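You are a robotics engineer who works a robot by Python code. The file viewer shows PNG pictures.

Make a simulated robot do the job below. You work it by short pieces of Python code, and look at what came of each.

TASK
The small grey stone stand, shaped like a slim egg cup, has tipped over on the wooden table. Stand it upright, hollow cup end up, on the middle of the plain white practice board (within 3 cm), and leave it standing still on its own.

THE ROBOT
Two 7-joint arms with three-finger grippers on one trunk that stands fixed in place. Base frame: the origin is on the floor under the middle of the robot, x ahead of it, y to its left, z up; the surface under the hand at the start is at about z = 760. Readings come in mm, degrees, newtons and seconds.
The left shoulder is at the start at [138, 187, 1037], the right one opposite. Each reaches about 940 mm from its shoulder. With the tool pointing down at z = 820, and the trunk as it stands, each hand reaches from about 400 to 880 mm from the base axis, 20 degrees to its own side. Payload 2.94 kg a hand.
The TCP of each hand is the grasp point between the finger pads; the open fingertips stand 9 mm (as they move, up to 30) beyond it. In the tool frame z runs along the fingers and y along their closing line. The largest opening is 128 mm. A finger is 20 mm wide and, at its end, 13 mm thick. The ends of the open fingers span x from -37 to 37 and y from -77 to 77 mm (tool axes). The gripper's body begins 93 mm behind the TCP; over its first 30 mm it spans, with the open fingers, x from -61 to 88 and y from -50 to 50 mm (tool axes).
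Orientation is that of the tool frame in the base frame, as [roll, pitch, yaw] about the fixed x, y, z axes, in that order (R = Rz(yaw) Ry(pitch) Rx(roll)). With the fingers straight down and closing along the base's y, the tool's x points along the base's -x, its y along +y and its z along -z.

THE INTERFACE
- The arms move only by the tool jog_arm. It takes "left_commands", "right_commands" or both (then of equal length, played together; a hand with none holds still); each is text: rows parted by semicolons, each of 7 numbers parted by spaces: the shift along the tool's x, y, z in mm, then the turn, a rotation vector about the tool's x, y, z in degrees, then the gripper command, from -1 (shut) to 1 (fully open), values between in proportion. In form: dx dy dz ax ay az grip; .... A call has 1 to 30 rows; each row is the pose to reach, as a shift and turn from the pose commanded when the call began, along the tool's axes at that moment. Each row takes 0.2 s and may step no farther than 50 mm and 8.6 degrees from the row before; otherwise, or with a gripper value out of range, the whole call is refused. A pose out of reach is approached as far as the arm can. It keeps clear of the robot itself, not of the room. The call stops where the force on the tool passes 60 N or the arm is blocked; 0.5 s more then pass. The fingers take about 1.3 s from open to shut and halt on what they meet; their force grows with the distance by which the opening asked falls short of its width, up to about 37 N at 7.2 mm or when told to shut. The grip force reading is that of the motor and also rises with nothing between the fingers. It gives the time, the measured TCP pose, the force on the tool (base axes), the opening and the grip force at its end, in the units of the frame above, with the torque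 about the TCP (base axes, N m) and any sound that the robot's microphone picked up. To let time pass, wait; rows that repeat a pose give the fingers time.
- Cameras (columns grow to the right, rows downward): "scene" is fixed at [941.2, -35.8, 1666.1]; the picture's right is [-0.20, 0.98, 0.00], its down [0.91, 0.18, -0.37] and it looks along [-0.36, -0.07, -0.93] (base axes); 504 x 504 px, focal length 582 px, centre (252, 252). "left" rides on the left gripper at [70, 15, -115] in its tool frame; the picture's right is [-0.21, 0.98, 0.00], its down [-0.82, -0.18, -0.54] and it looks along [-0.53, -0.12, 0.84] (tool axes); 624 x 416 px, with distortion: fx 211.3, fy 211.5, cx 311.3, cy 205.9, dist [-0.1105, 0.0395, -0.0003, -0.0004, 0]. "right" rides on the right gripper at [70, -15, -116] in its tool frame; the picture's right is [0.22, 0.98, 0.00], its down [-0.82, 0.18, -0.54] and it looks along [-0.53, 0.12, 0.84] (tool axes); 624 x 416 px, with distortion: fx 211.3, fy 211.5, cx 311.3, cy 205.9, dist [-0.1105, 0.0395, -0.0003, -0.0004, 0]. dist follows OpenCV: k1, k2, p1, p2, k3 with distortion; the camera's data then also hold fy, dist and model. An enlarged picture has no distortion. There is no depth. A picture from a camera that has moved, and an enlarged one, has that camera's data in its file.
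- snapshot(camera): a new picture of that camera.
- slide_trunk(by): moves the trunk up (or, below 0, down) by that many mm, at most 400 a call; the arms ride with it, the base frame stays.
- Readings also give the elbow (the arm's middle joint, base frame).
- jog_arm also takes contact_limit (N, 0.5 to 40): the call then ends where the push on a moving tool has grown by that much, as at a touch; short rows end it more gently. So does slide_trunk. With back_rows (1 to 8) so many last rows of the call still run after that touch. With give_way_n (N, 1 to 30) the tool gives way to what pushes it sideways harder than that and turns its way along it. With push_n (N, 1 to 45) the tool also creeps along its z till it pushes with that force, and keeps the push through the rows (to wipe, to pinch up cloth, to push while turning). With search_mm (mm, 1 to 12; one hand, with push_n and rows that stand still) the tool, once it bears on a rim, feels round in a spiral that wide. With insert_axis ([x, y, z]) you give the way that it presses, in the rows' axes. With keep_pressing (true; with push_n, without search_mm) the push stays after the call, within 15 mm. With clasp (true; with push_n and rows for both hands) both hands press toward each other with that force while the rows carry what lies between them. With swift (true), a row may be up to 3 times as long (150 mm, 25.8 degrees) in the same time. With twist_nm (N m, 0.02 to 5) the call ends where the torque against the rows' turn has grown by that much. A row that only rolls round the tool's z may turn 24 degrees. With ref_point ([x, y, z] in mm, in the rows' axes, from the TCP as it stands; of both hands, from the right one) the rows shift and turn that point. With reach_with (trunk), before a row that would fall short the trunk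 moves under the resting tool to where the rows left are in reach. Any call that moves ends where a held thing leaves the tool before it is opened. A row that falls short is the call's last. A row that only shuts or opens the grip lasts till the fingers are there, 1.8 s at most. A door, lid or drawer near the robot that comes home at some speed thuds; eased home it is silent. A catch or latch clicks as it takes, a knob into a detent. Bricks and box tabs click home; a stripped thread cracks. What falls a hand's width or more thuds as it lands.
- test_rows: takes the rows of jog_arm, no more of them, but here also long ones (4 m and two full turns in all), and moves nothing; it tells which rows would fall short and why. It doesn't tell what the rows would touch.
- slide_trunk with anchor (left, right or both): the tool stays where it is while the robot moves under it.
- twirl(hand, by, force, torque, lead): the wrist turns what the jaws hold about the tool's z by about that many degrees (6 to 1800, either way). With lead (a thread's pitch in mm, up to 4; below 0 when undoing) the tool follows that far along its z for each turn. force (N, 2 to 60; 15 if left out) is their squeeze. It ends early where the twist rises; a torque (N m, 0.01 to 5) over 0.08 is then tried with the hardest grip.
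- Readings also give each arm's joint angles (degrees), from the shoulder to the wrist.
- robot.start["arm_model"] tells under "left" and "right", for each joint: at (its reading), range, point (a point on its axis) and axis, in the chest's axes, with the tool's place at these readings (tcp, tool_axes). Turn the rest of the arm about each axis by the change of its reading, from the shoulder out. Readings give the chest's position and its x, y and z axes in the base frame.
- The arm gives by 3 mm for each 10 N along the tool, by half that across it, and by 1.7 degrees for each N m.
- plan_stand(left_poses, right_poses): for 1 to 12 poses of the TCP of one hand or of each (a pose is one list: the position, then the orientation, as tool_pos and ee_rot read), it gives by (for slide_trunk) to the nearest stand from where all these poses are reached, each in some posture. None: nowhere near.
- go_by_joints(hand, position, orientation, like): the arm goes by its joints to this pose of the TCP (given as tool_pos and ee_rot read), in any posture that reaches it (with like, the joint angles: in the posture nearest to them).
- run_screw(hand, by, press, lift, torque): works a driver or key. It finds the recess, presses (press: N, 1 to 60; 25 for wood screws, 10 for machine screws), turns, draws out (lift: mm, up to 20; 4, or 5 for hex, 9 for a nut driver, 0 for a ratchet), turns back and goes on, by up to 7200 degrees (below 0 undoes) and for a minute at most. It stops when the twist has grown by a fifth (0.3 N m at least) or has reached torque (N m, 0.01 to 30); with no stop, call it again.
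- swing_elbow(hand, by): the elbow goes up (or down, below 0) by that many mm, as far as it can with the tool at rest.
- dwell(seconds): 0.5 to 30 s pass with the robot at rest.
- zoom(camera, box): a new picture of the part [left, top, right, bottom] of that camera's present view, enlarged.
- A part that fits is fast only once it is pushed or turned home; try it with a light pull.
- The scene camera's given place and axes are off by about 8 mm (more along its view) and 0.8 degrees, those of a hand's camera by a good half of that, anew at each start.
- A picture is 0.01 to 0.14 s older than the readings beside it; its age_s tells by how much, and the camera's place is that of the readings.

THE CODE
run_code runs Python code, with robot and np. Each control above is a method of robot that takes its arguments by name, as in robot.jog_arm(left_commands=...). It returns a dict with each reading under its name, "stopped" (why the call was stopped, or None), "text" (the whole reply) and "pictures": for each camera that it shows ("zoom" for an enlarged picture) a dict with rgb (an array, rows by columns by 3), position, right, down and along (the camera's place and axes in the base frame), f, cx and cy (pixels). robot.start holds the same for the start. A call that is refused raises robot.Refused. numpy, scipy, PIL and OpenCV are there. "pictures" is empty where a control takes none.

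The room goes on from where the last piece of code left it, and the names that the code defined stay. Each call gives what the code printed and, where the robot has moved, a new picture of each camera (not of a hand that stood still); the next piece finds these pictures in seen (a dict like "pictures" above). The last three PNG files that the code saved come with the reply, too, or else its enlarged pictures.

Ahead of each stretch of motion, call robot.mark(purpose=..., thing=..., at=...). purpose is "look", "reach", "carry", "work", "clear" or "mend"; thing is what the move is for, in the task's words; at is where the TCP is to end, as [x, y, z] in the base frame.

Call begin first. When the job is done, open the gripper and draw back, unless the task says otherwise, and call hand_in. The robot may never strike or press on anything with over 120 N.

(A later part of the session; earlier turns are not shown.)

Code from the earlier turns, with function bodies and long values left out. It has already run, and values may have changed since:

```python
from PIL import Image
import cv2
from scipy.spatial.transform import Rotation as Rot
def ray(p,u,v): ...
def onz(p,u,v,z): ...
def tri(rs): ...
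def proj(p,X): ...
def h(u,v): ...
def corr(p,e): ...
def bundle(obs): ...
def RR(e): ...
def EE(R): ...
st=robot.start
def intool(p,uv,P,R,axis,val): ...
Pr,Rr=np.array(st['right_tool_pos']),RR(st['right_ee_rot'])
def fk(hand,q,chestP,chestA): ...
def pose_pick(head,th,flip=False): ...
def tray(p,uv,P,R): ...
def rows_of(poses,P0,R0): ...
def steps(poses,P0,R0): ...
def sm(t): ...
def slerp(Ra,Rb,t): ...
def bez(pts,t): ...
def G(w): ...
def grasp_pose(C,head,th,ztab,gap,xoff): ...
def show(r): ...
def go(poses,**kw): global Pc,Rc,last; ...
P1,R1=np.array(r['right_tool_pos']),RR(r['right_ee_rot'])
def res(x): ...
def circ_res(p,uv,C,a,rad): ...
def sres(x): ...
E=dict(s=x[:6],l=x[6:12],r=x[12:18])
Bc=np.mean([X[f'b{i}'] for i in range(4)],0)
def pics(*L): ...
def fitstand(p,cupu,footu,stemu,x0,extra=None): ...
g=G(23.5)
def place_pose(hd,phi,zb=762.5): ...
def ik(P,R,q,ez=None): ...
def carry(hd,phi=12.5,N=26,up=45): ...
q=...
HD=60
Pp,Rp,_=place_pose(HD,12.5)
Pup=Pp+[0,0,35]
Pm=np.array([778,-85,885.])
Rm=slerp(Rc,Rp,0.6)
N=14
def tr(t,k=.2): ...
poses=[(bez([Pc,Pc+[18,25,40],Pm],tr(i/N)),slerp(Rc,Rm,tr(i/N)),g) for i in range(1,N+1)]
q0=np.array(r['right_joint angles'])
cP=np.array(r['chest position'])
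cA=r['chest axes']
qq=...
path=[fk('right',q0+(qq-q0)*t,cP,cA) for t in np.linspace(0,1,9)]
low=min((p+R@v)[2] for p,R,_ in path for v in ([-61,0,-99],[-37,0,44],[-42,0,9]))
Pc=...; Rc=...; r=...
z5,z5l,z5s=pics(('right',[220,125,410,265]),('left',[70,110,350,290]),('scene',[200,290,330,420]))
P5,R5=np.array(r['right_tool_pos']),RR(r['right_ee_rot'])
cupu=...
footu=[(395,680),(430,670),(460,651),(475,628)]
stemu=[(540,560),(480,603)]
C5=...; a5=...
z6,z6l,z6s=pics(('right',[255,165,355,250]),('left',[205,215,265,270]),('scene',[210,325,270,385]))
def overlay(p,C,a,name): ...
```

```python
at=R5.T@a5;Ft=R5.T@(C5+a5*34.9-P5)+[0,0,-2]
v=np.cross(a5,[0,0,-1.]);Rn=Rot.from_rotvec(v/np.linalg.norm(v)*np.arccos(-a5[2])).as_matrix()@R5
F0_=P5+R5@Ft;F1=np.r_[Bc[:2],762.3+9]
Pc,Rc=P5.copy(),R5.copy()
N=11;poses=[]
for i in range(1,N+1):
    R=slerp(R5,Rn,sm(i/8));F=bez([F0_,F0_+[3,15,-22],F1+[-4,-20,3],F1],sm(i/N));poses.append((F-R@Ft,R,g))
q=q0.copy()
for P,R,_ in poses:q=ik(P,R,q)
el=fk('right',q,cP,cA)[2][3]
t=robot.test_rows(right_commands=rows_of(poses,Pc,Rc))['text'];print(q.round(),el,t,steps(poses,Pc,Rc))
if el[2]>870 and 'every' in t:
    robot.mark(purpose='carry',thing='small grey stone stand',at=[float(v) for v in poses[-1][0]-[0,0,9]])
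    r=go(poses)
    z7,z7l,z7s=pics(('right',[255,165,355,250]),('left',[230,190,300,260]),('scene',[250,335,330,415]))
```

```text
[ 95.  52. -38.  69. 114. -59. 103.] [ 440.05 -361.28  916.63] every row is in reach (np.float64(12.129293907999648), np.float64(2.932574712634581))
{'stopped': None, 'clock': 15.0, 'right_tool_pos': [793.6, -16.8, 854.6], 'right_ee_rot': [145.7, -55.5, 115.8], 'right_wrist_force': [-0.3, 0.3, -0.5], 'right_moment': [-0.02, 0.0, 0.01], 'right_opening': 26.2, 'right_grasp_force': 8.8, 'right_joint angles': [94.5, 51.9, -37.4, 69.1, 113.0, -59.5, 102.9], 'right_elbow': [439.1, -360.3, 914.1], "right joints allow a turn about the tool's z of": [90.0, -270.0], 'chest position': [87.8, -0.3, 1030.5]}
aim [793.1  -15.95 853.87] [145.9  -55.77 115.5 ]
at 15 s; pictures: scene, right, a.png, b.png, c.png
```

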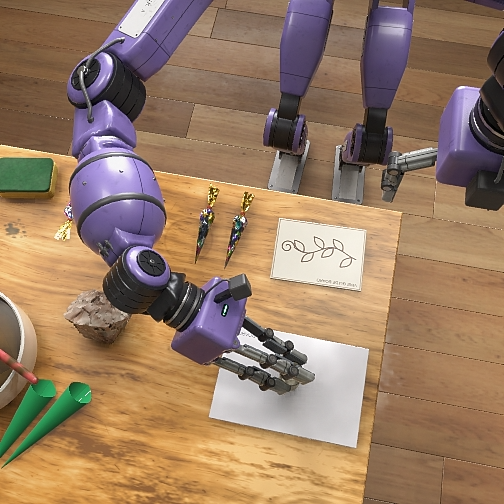

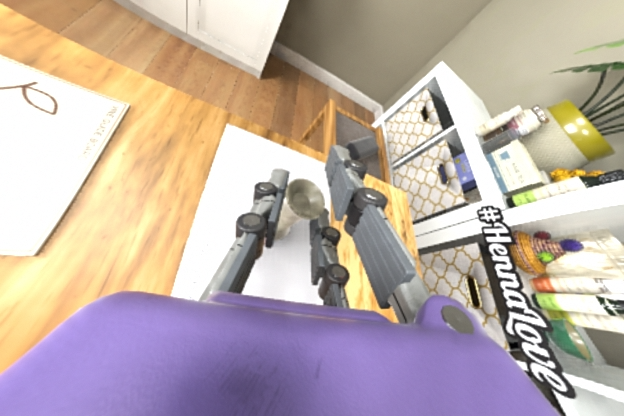

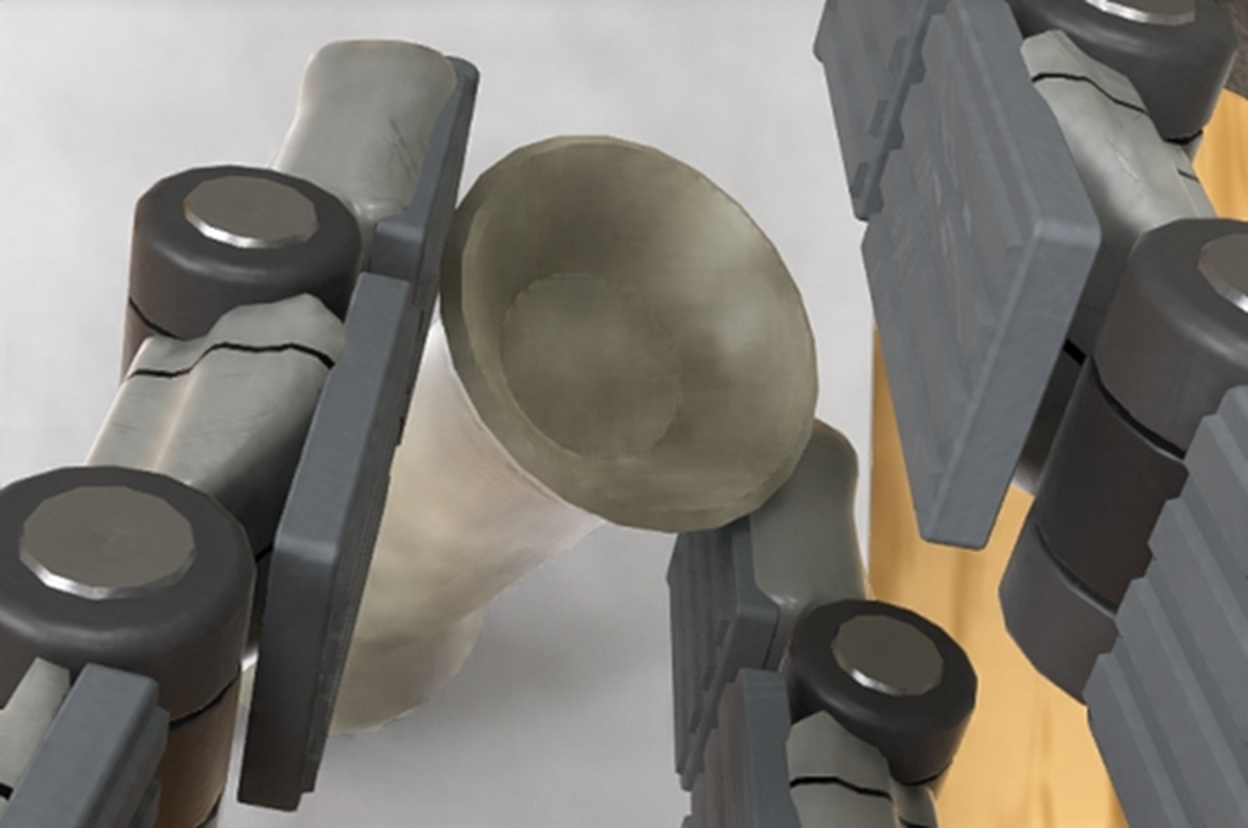

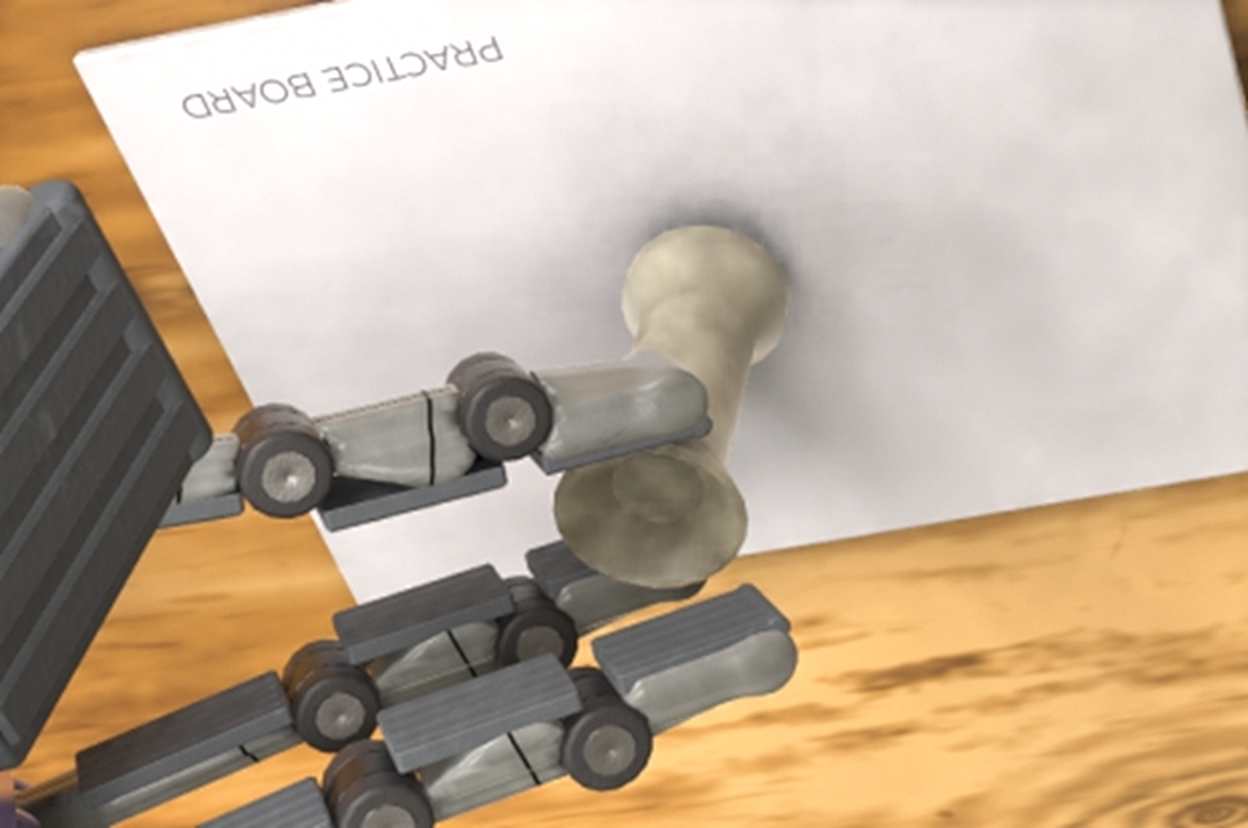

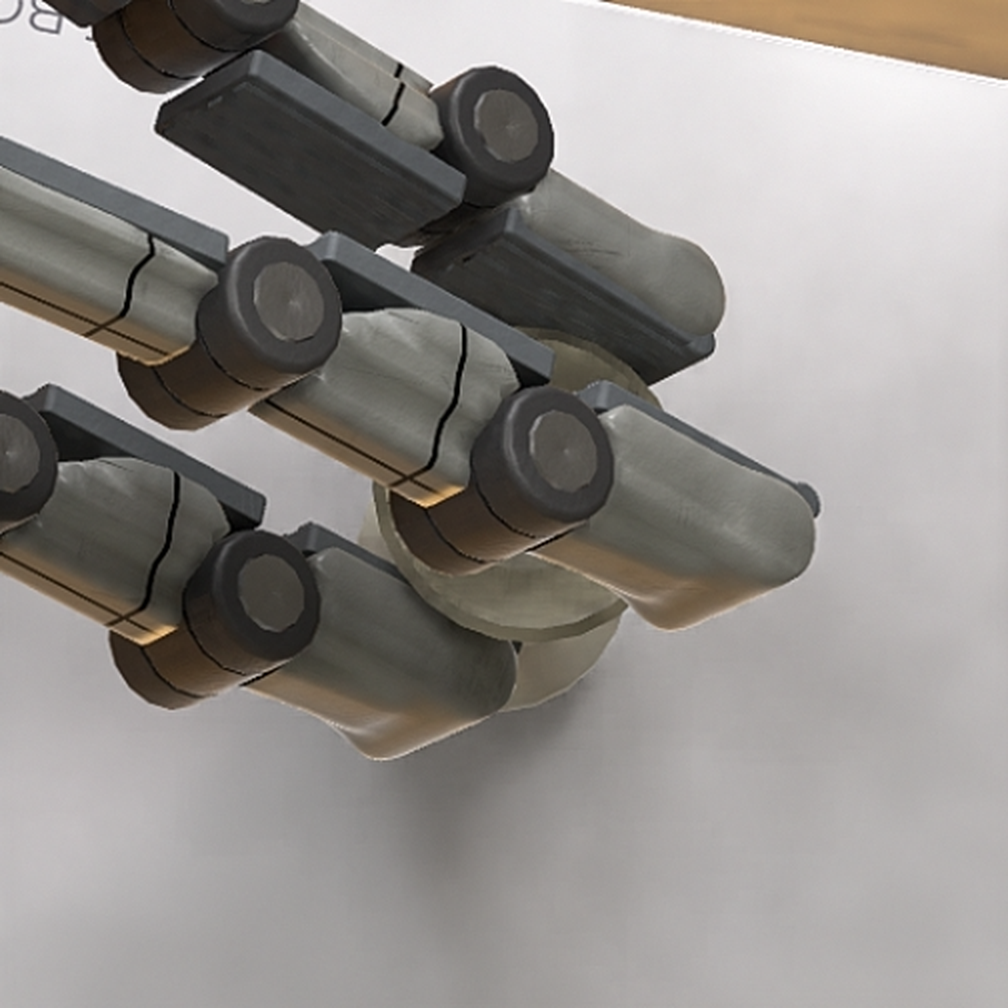

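```python
cupc=tri([ray(corr(z7l,E['l']),*h(651,516)),ray(corr(z7s,E['s']),*h(530,484)),ray(corr(z7,E['r']),*h(629,330))]);print('cup',cupc)
print('foot if plumb',proj(corr(z7l,E['l']),cupc[0]-[0,0,69.85])*2,'seen about (706,294)')
dz=np.cumsum([1.5,2,2,1.5,1,1,1,.8,.8,.8,.8,.8,.8])
poses=[(Pc-[0,0,d],Rc,g) for d in dz]
r=go(poses,contact_limit=1.5);print(r['text'])
z8,z8l=pics(('right',[255,165,355,250]),('left',[230,190,300,260]))
```

```text
cup (array([800.52,  -4.88, 843.19]), [0.9705160457849664, 1.2333150490400602, 1.2868792739023915])
foot if plumb [[716.25 296.47]] seen about (706,294)
{'stopped': "stopped in row 8 (right hand): the force on the tool changed by as much as was asked; the commanded pose now lies on the row's line, as far along as the tool got", 'clock': 17.1, 'right_tool_pos': [793.6, -16.0, 845.3], 'right_ee_rot': [145.6, -55.4, 115.8], 'right_wrist_force': [0.6, -0.5, 0.1], 'right_moment': [0.0, 0.01, -0.01], 'right_opening': 26.2, 'right_grasp_force': 9.1, 'right_joint angles': [93.8, 51.5, -37.3, 68.8, 112.8, -59.1, 102.1], 'right_elbow': [438.6, -362.0, 912.3], "right joints allow a turn about the tool's z of": [90.0, -270.0], 'chest position': [87.7, -0.3, 1030.5]}
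aim [793.1  -15.95 839.07] [145.9  -55.77 115.5 ]
clock: 17.1
left_tool_pos: [613.3, 134.8, 1068.4]
left_ee_rot: [-180.0, 0.0, -179.9]
left_wrist_force: [-0.2, -0.3, 0.5]
left_moment: [-0.02, 0.03, 0.0]
left_opening: 128.0
left_grasp_force: 0.0
left_joint angles: [139.2, 66.5, -63.1, 87.4, 107.1, -115.1, 57.9]
left_elbow: [425.4, 370.7, 1155.1]
right_tool_pos: [793.6, -16.0, 845.3]
right_ee_rot: [145.6, -55.4, 115.8]
right_wrist_force: [0.6, -0.5, 0.1]
right_moment: [0.0, 0.01, -0.01]
right_opening: 26.2
right_grasp_force: 9.1
right_joint angles: [93.8, 51.5, -37.3, 68.8, 112.8, -59.1, 102.1]
right_elbow: [438.6, -362.0, 912.3]
right joints allow a turn about the tool's z of: [90.0, -270.0]
trunk travel left (down, up): [-230.0, 317.0]
chest position: [87.7, -0.3, 1030.5]
chest axes: [[0.7877, 0.0, -0.616], [0.0, 1.0, 0.0], [0.616, 0.0, 0.7877]]
stopped in row 8 (right hand): the force on the tool changed by as much as was asked; the commanded pose now lies on the row's line, as far along as the tool got
at 17 s; pictures: scene, right, a.png, b.png
```

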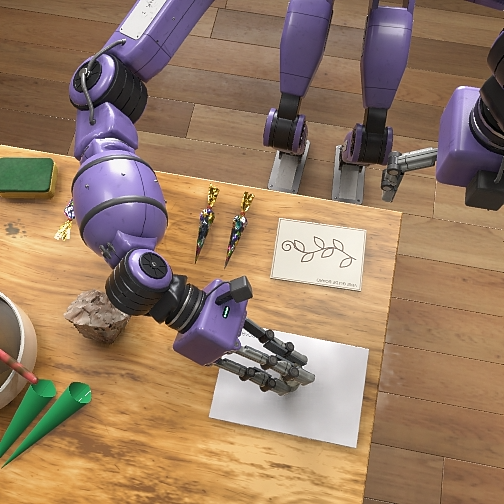

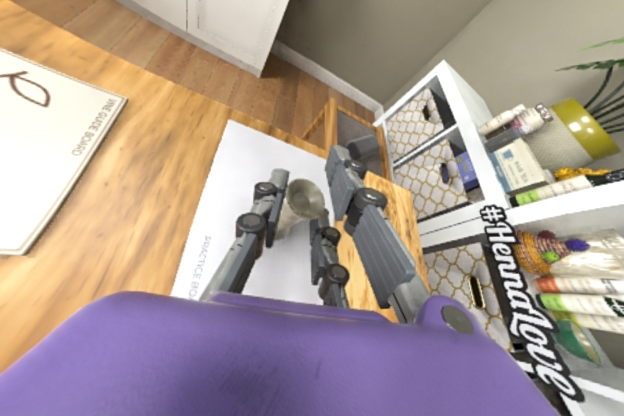

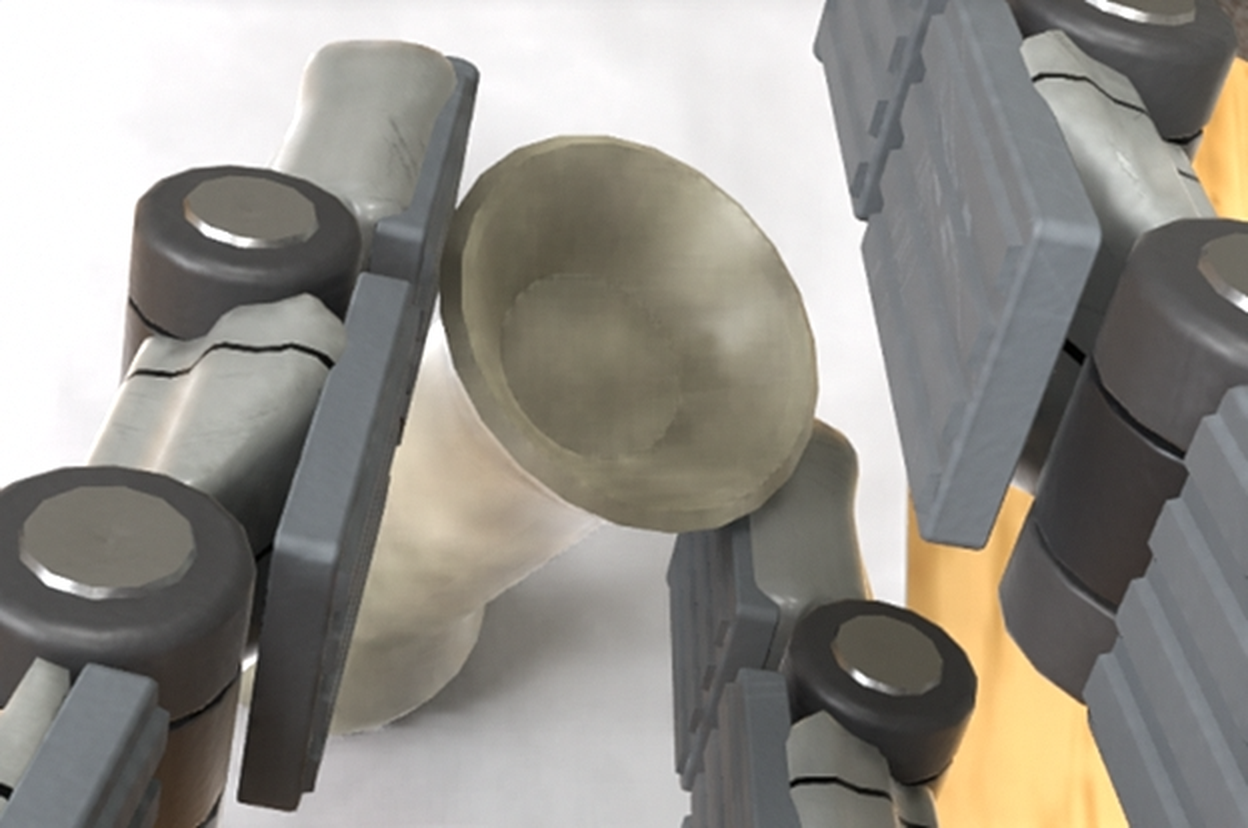

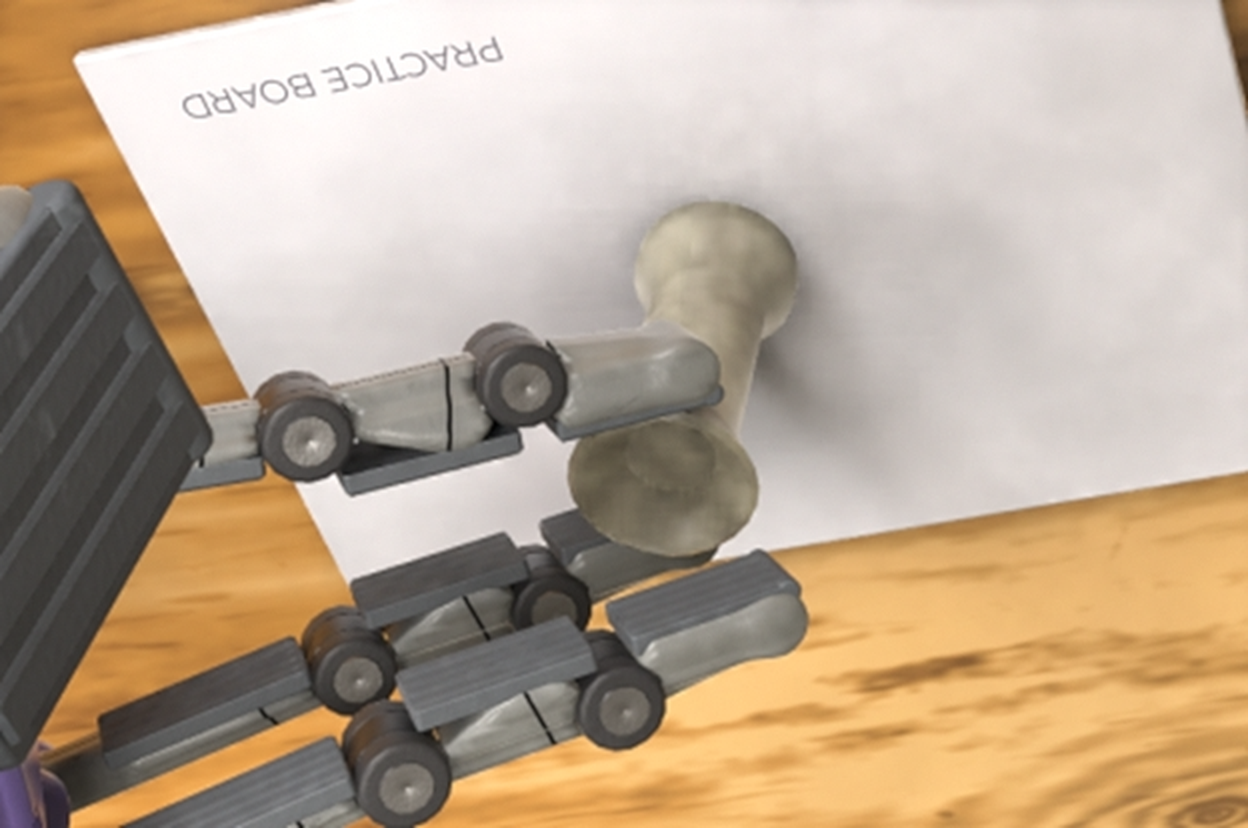

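```python
Pe=Pc-Rc[:,2]*105+[0,0,55]
poses=[(Pc.copy(),Rc,G(w)) for w in (28,33,42,54,66,72)]
N=10
poses+=[(bez([Pc,Pc-Rc[:,2]*55+[0,0,8],Pe],sm(i/N)),Rc,G(min(128,72+7*i))) for i in range(1,N+1)]
t=robot.test_rows(right_commands=rows_of(poses,Pc,Rc))['text'];print(t)
if 'every' in t:
    robot.mark(purpose='clear',thing='small grey stone stand',at=[float(v) for v in Pe])
    r=go(poses);print(r['text'][-300:])
    z9,z9l,z9s=pics(('right',[200,120,420,290]),('left',[200,160,340,255]),('scene',[195,295,385,460]))
```

```text
every row is in reach
{'stopped': None, 'clock': 21.3, 'right_tool_pos': [771.1, -107.0, 949.5], 'right_ee_rot': [145.9, -55.3, 115.6], 'right_wrist_force': [-0.7, 1.1, 0.6], 'right_moment': [-0.03, 0.03, 0.0], 'right_opening': 128.3, 'right_grasp_force': 0.1, 'right_joint angles': [95.5, 63.0, -30.6, 73.3, 118.1, -69.4, 106.4], 'right_elbow': [416.0, -414.6, 958.2], "right joints allow a turn about the tool's z of": [70.0, -280.0], 'chest position': [87.7, -0.3, 1030.5]}
aim [ 771.23 -106.02  949.5 ] [145.6 -55.4 115.8]
5, 63.0, -30.6, 73.3, 118.1, -69.4, 106.4]
right_elbow: [416.0, -414.6, 958.2]
right joints allow a turn about the tool's z of: [70.0, -280.0]
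trunk travel left (down, up): [-230.0, 317.0]
chest position: [87.7, -0.3, 1030.5]
chest axes: [[0.7877, 0.0, -0.616], [0.0, 1.0, 0.0], [0.616, 0.0, 0.7877]]
at 21 s; pictures: scene, right, a.png, b.png, c.png
```

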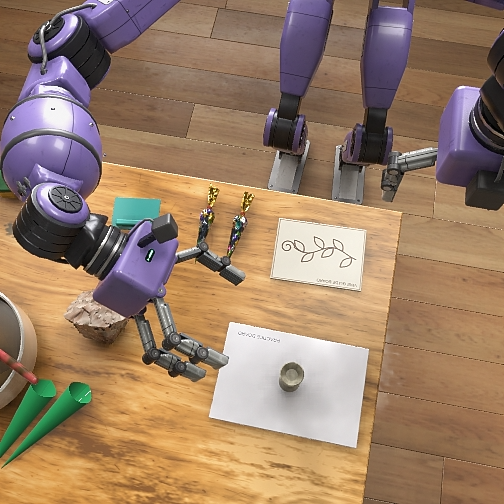

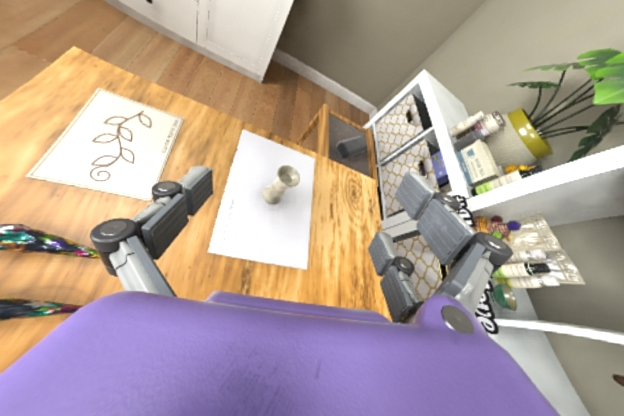

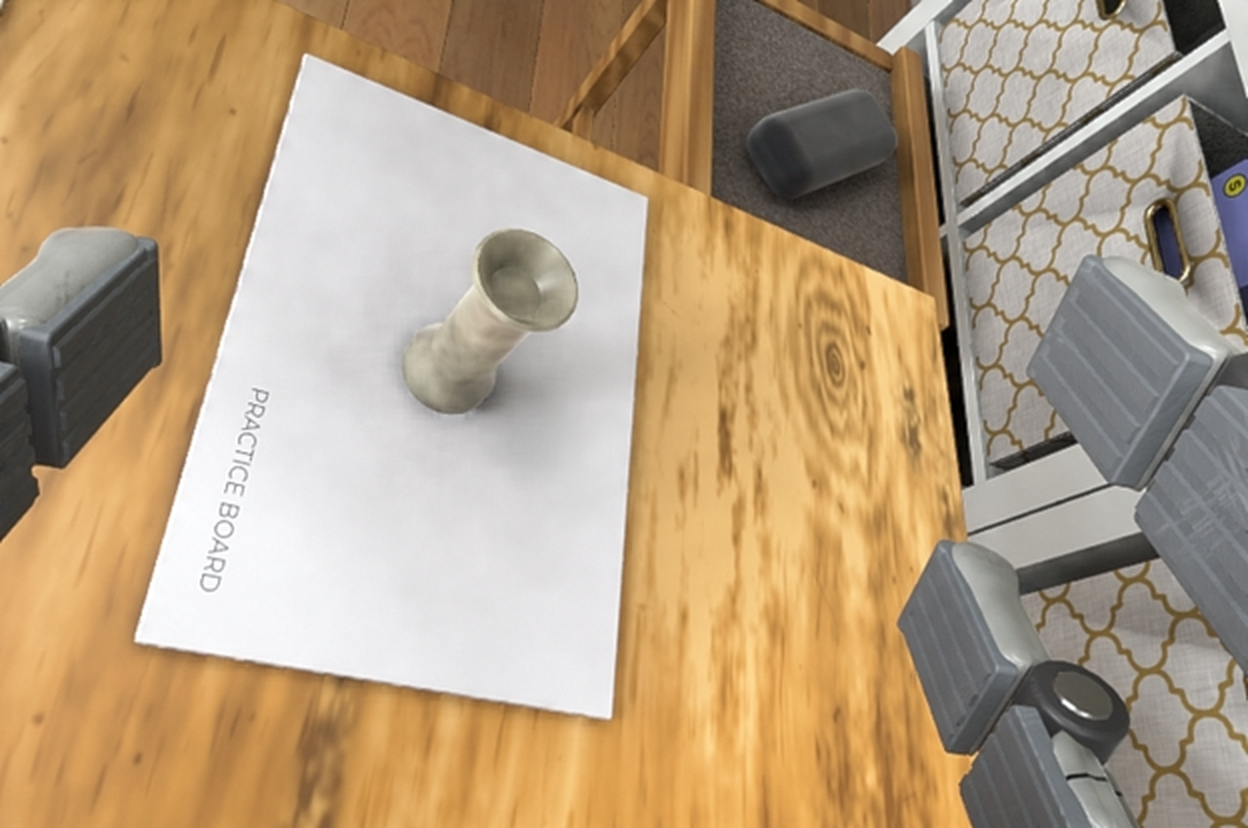

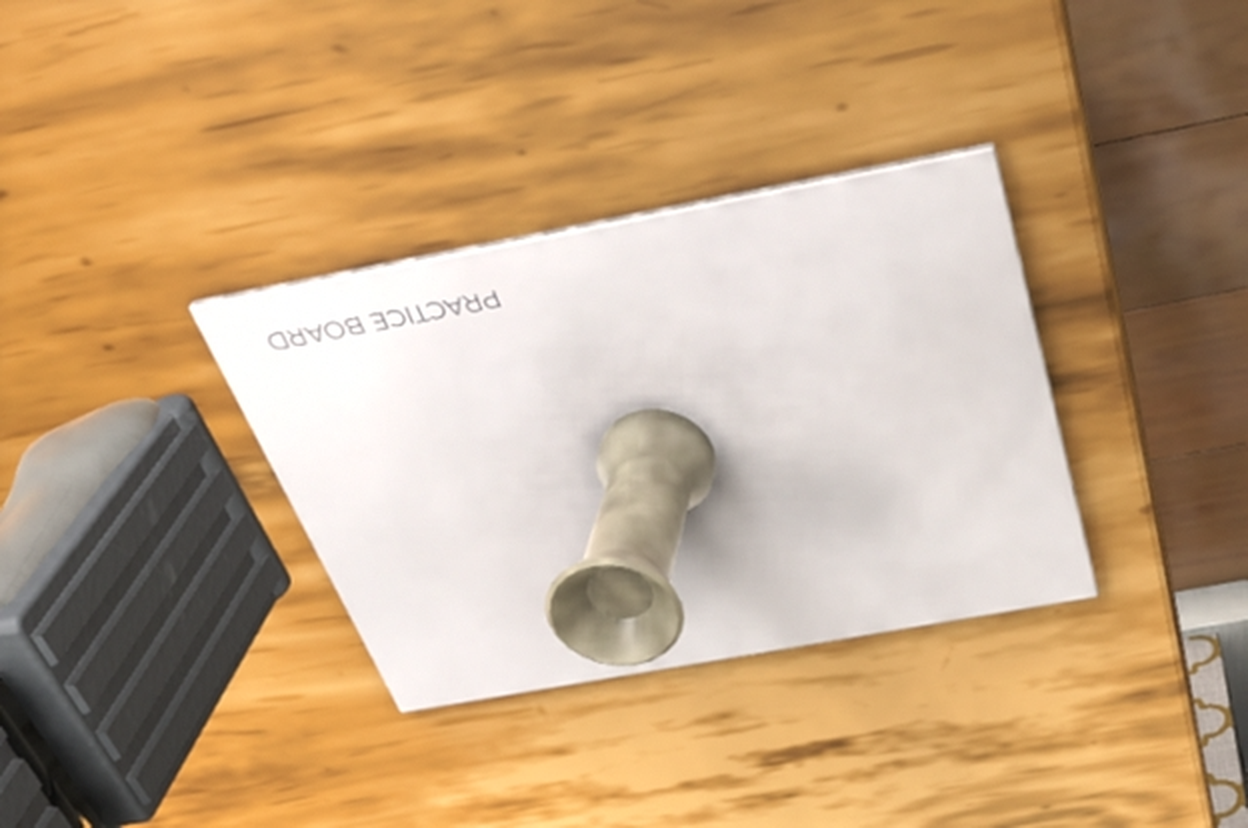

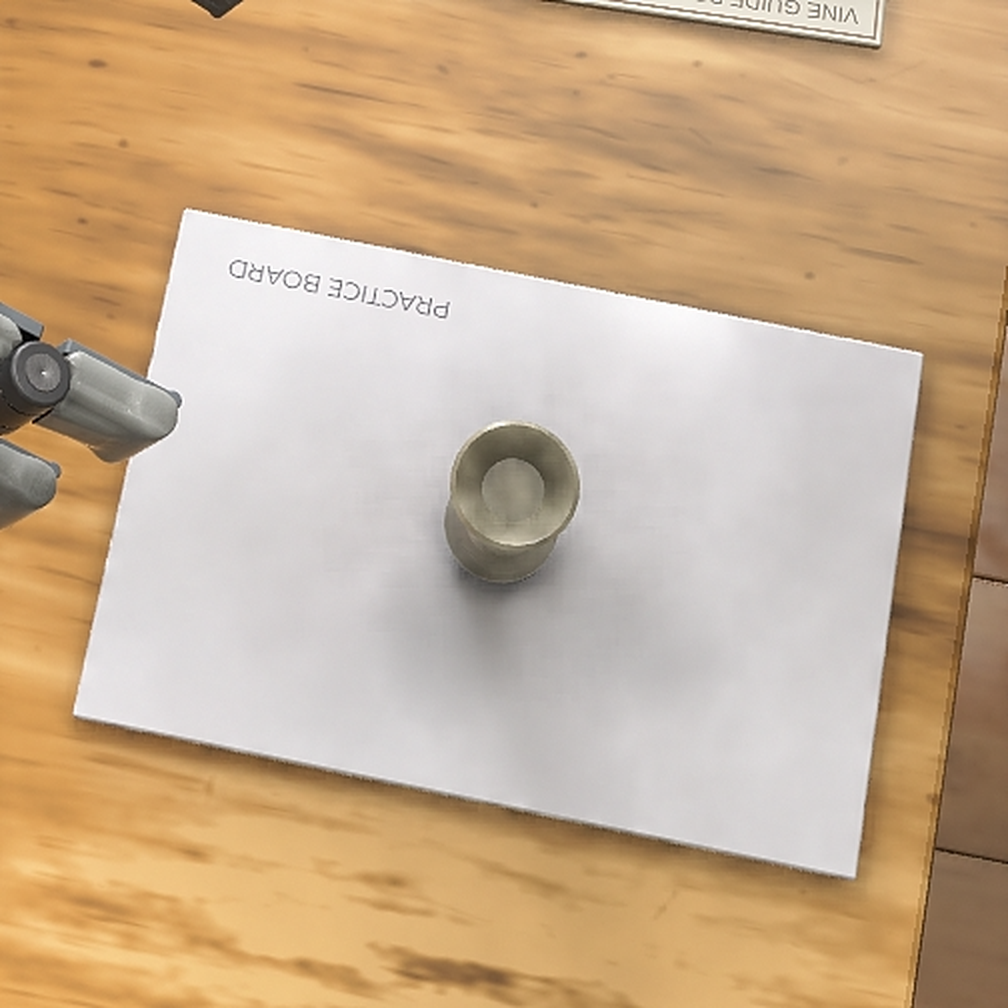

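```python
cupc,e=tri([ray(corr(z9l,E['l']),*h(615,611)),ray(corr(z9s,E['s']),*h(515,484)),ray(corr(z9,E['r']),*h(526,280))])
mid=np.mean([onz(corr(z9s,E['s']),*h(*uv),762.2) for uv in [(185,209),(923,354),(855,875),(74,713)]],0)
print(cupc,e,mid,'off',np.linalg.norm((cupc-mid)[:2]))
again=robot.zoom(camera='scene',box=[195,295,385,460])['pictures']['zoom']
print(np.abs(again['rgb'][200:300,210:300].astype(float)-z9s['rgb'][200:300,210:300]).mean())
Image.fromarray(np.vstack([st['pictures']['left']['rgb'],robot.snapshot(camera='left')['pictures']['left']['rgb']])).save('cmp.png')
```

```text
[800.01  -4.52 835.06] [2.2319535014324345, 0.8787945948469442, 2.1341893262452656] [801.47  -2.61 762.2 ] off 2.4060015889415616
0.7899259259259259
at 21 s; pictures: cmp.png
```

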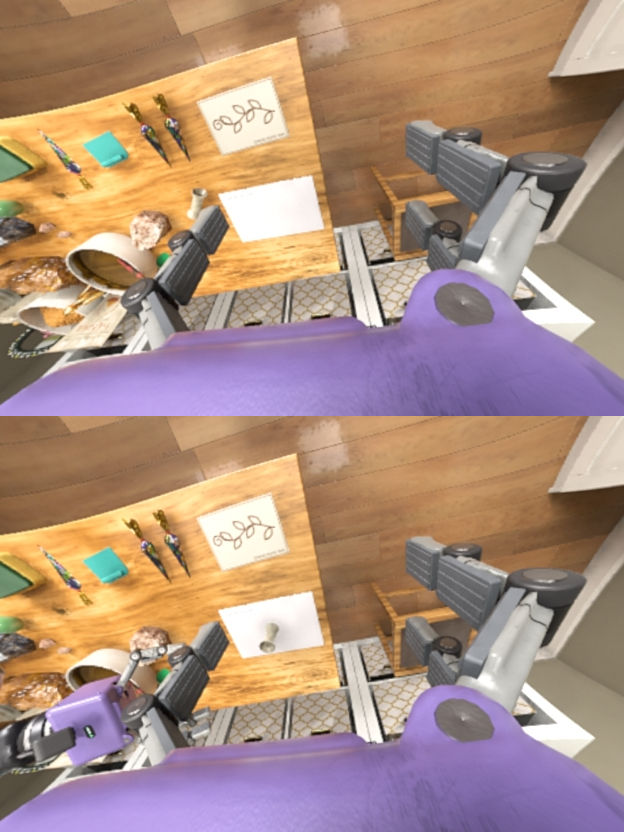

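Request:
hand_in()

```text
Handed in.
```

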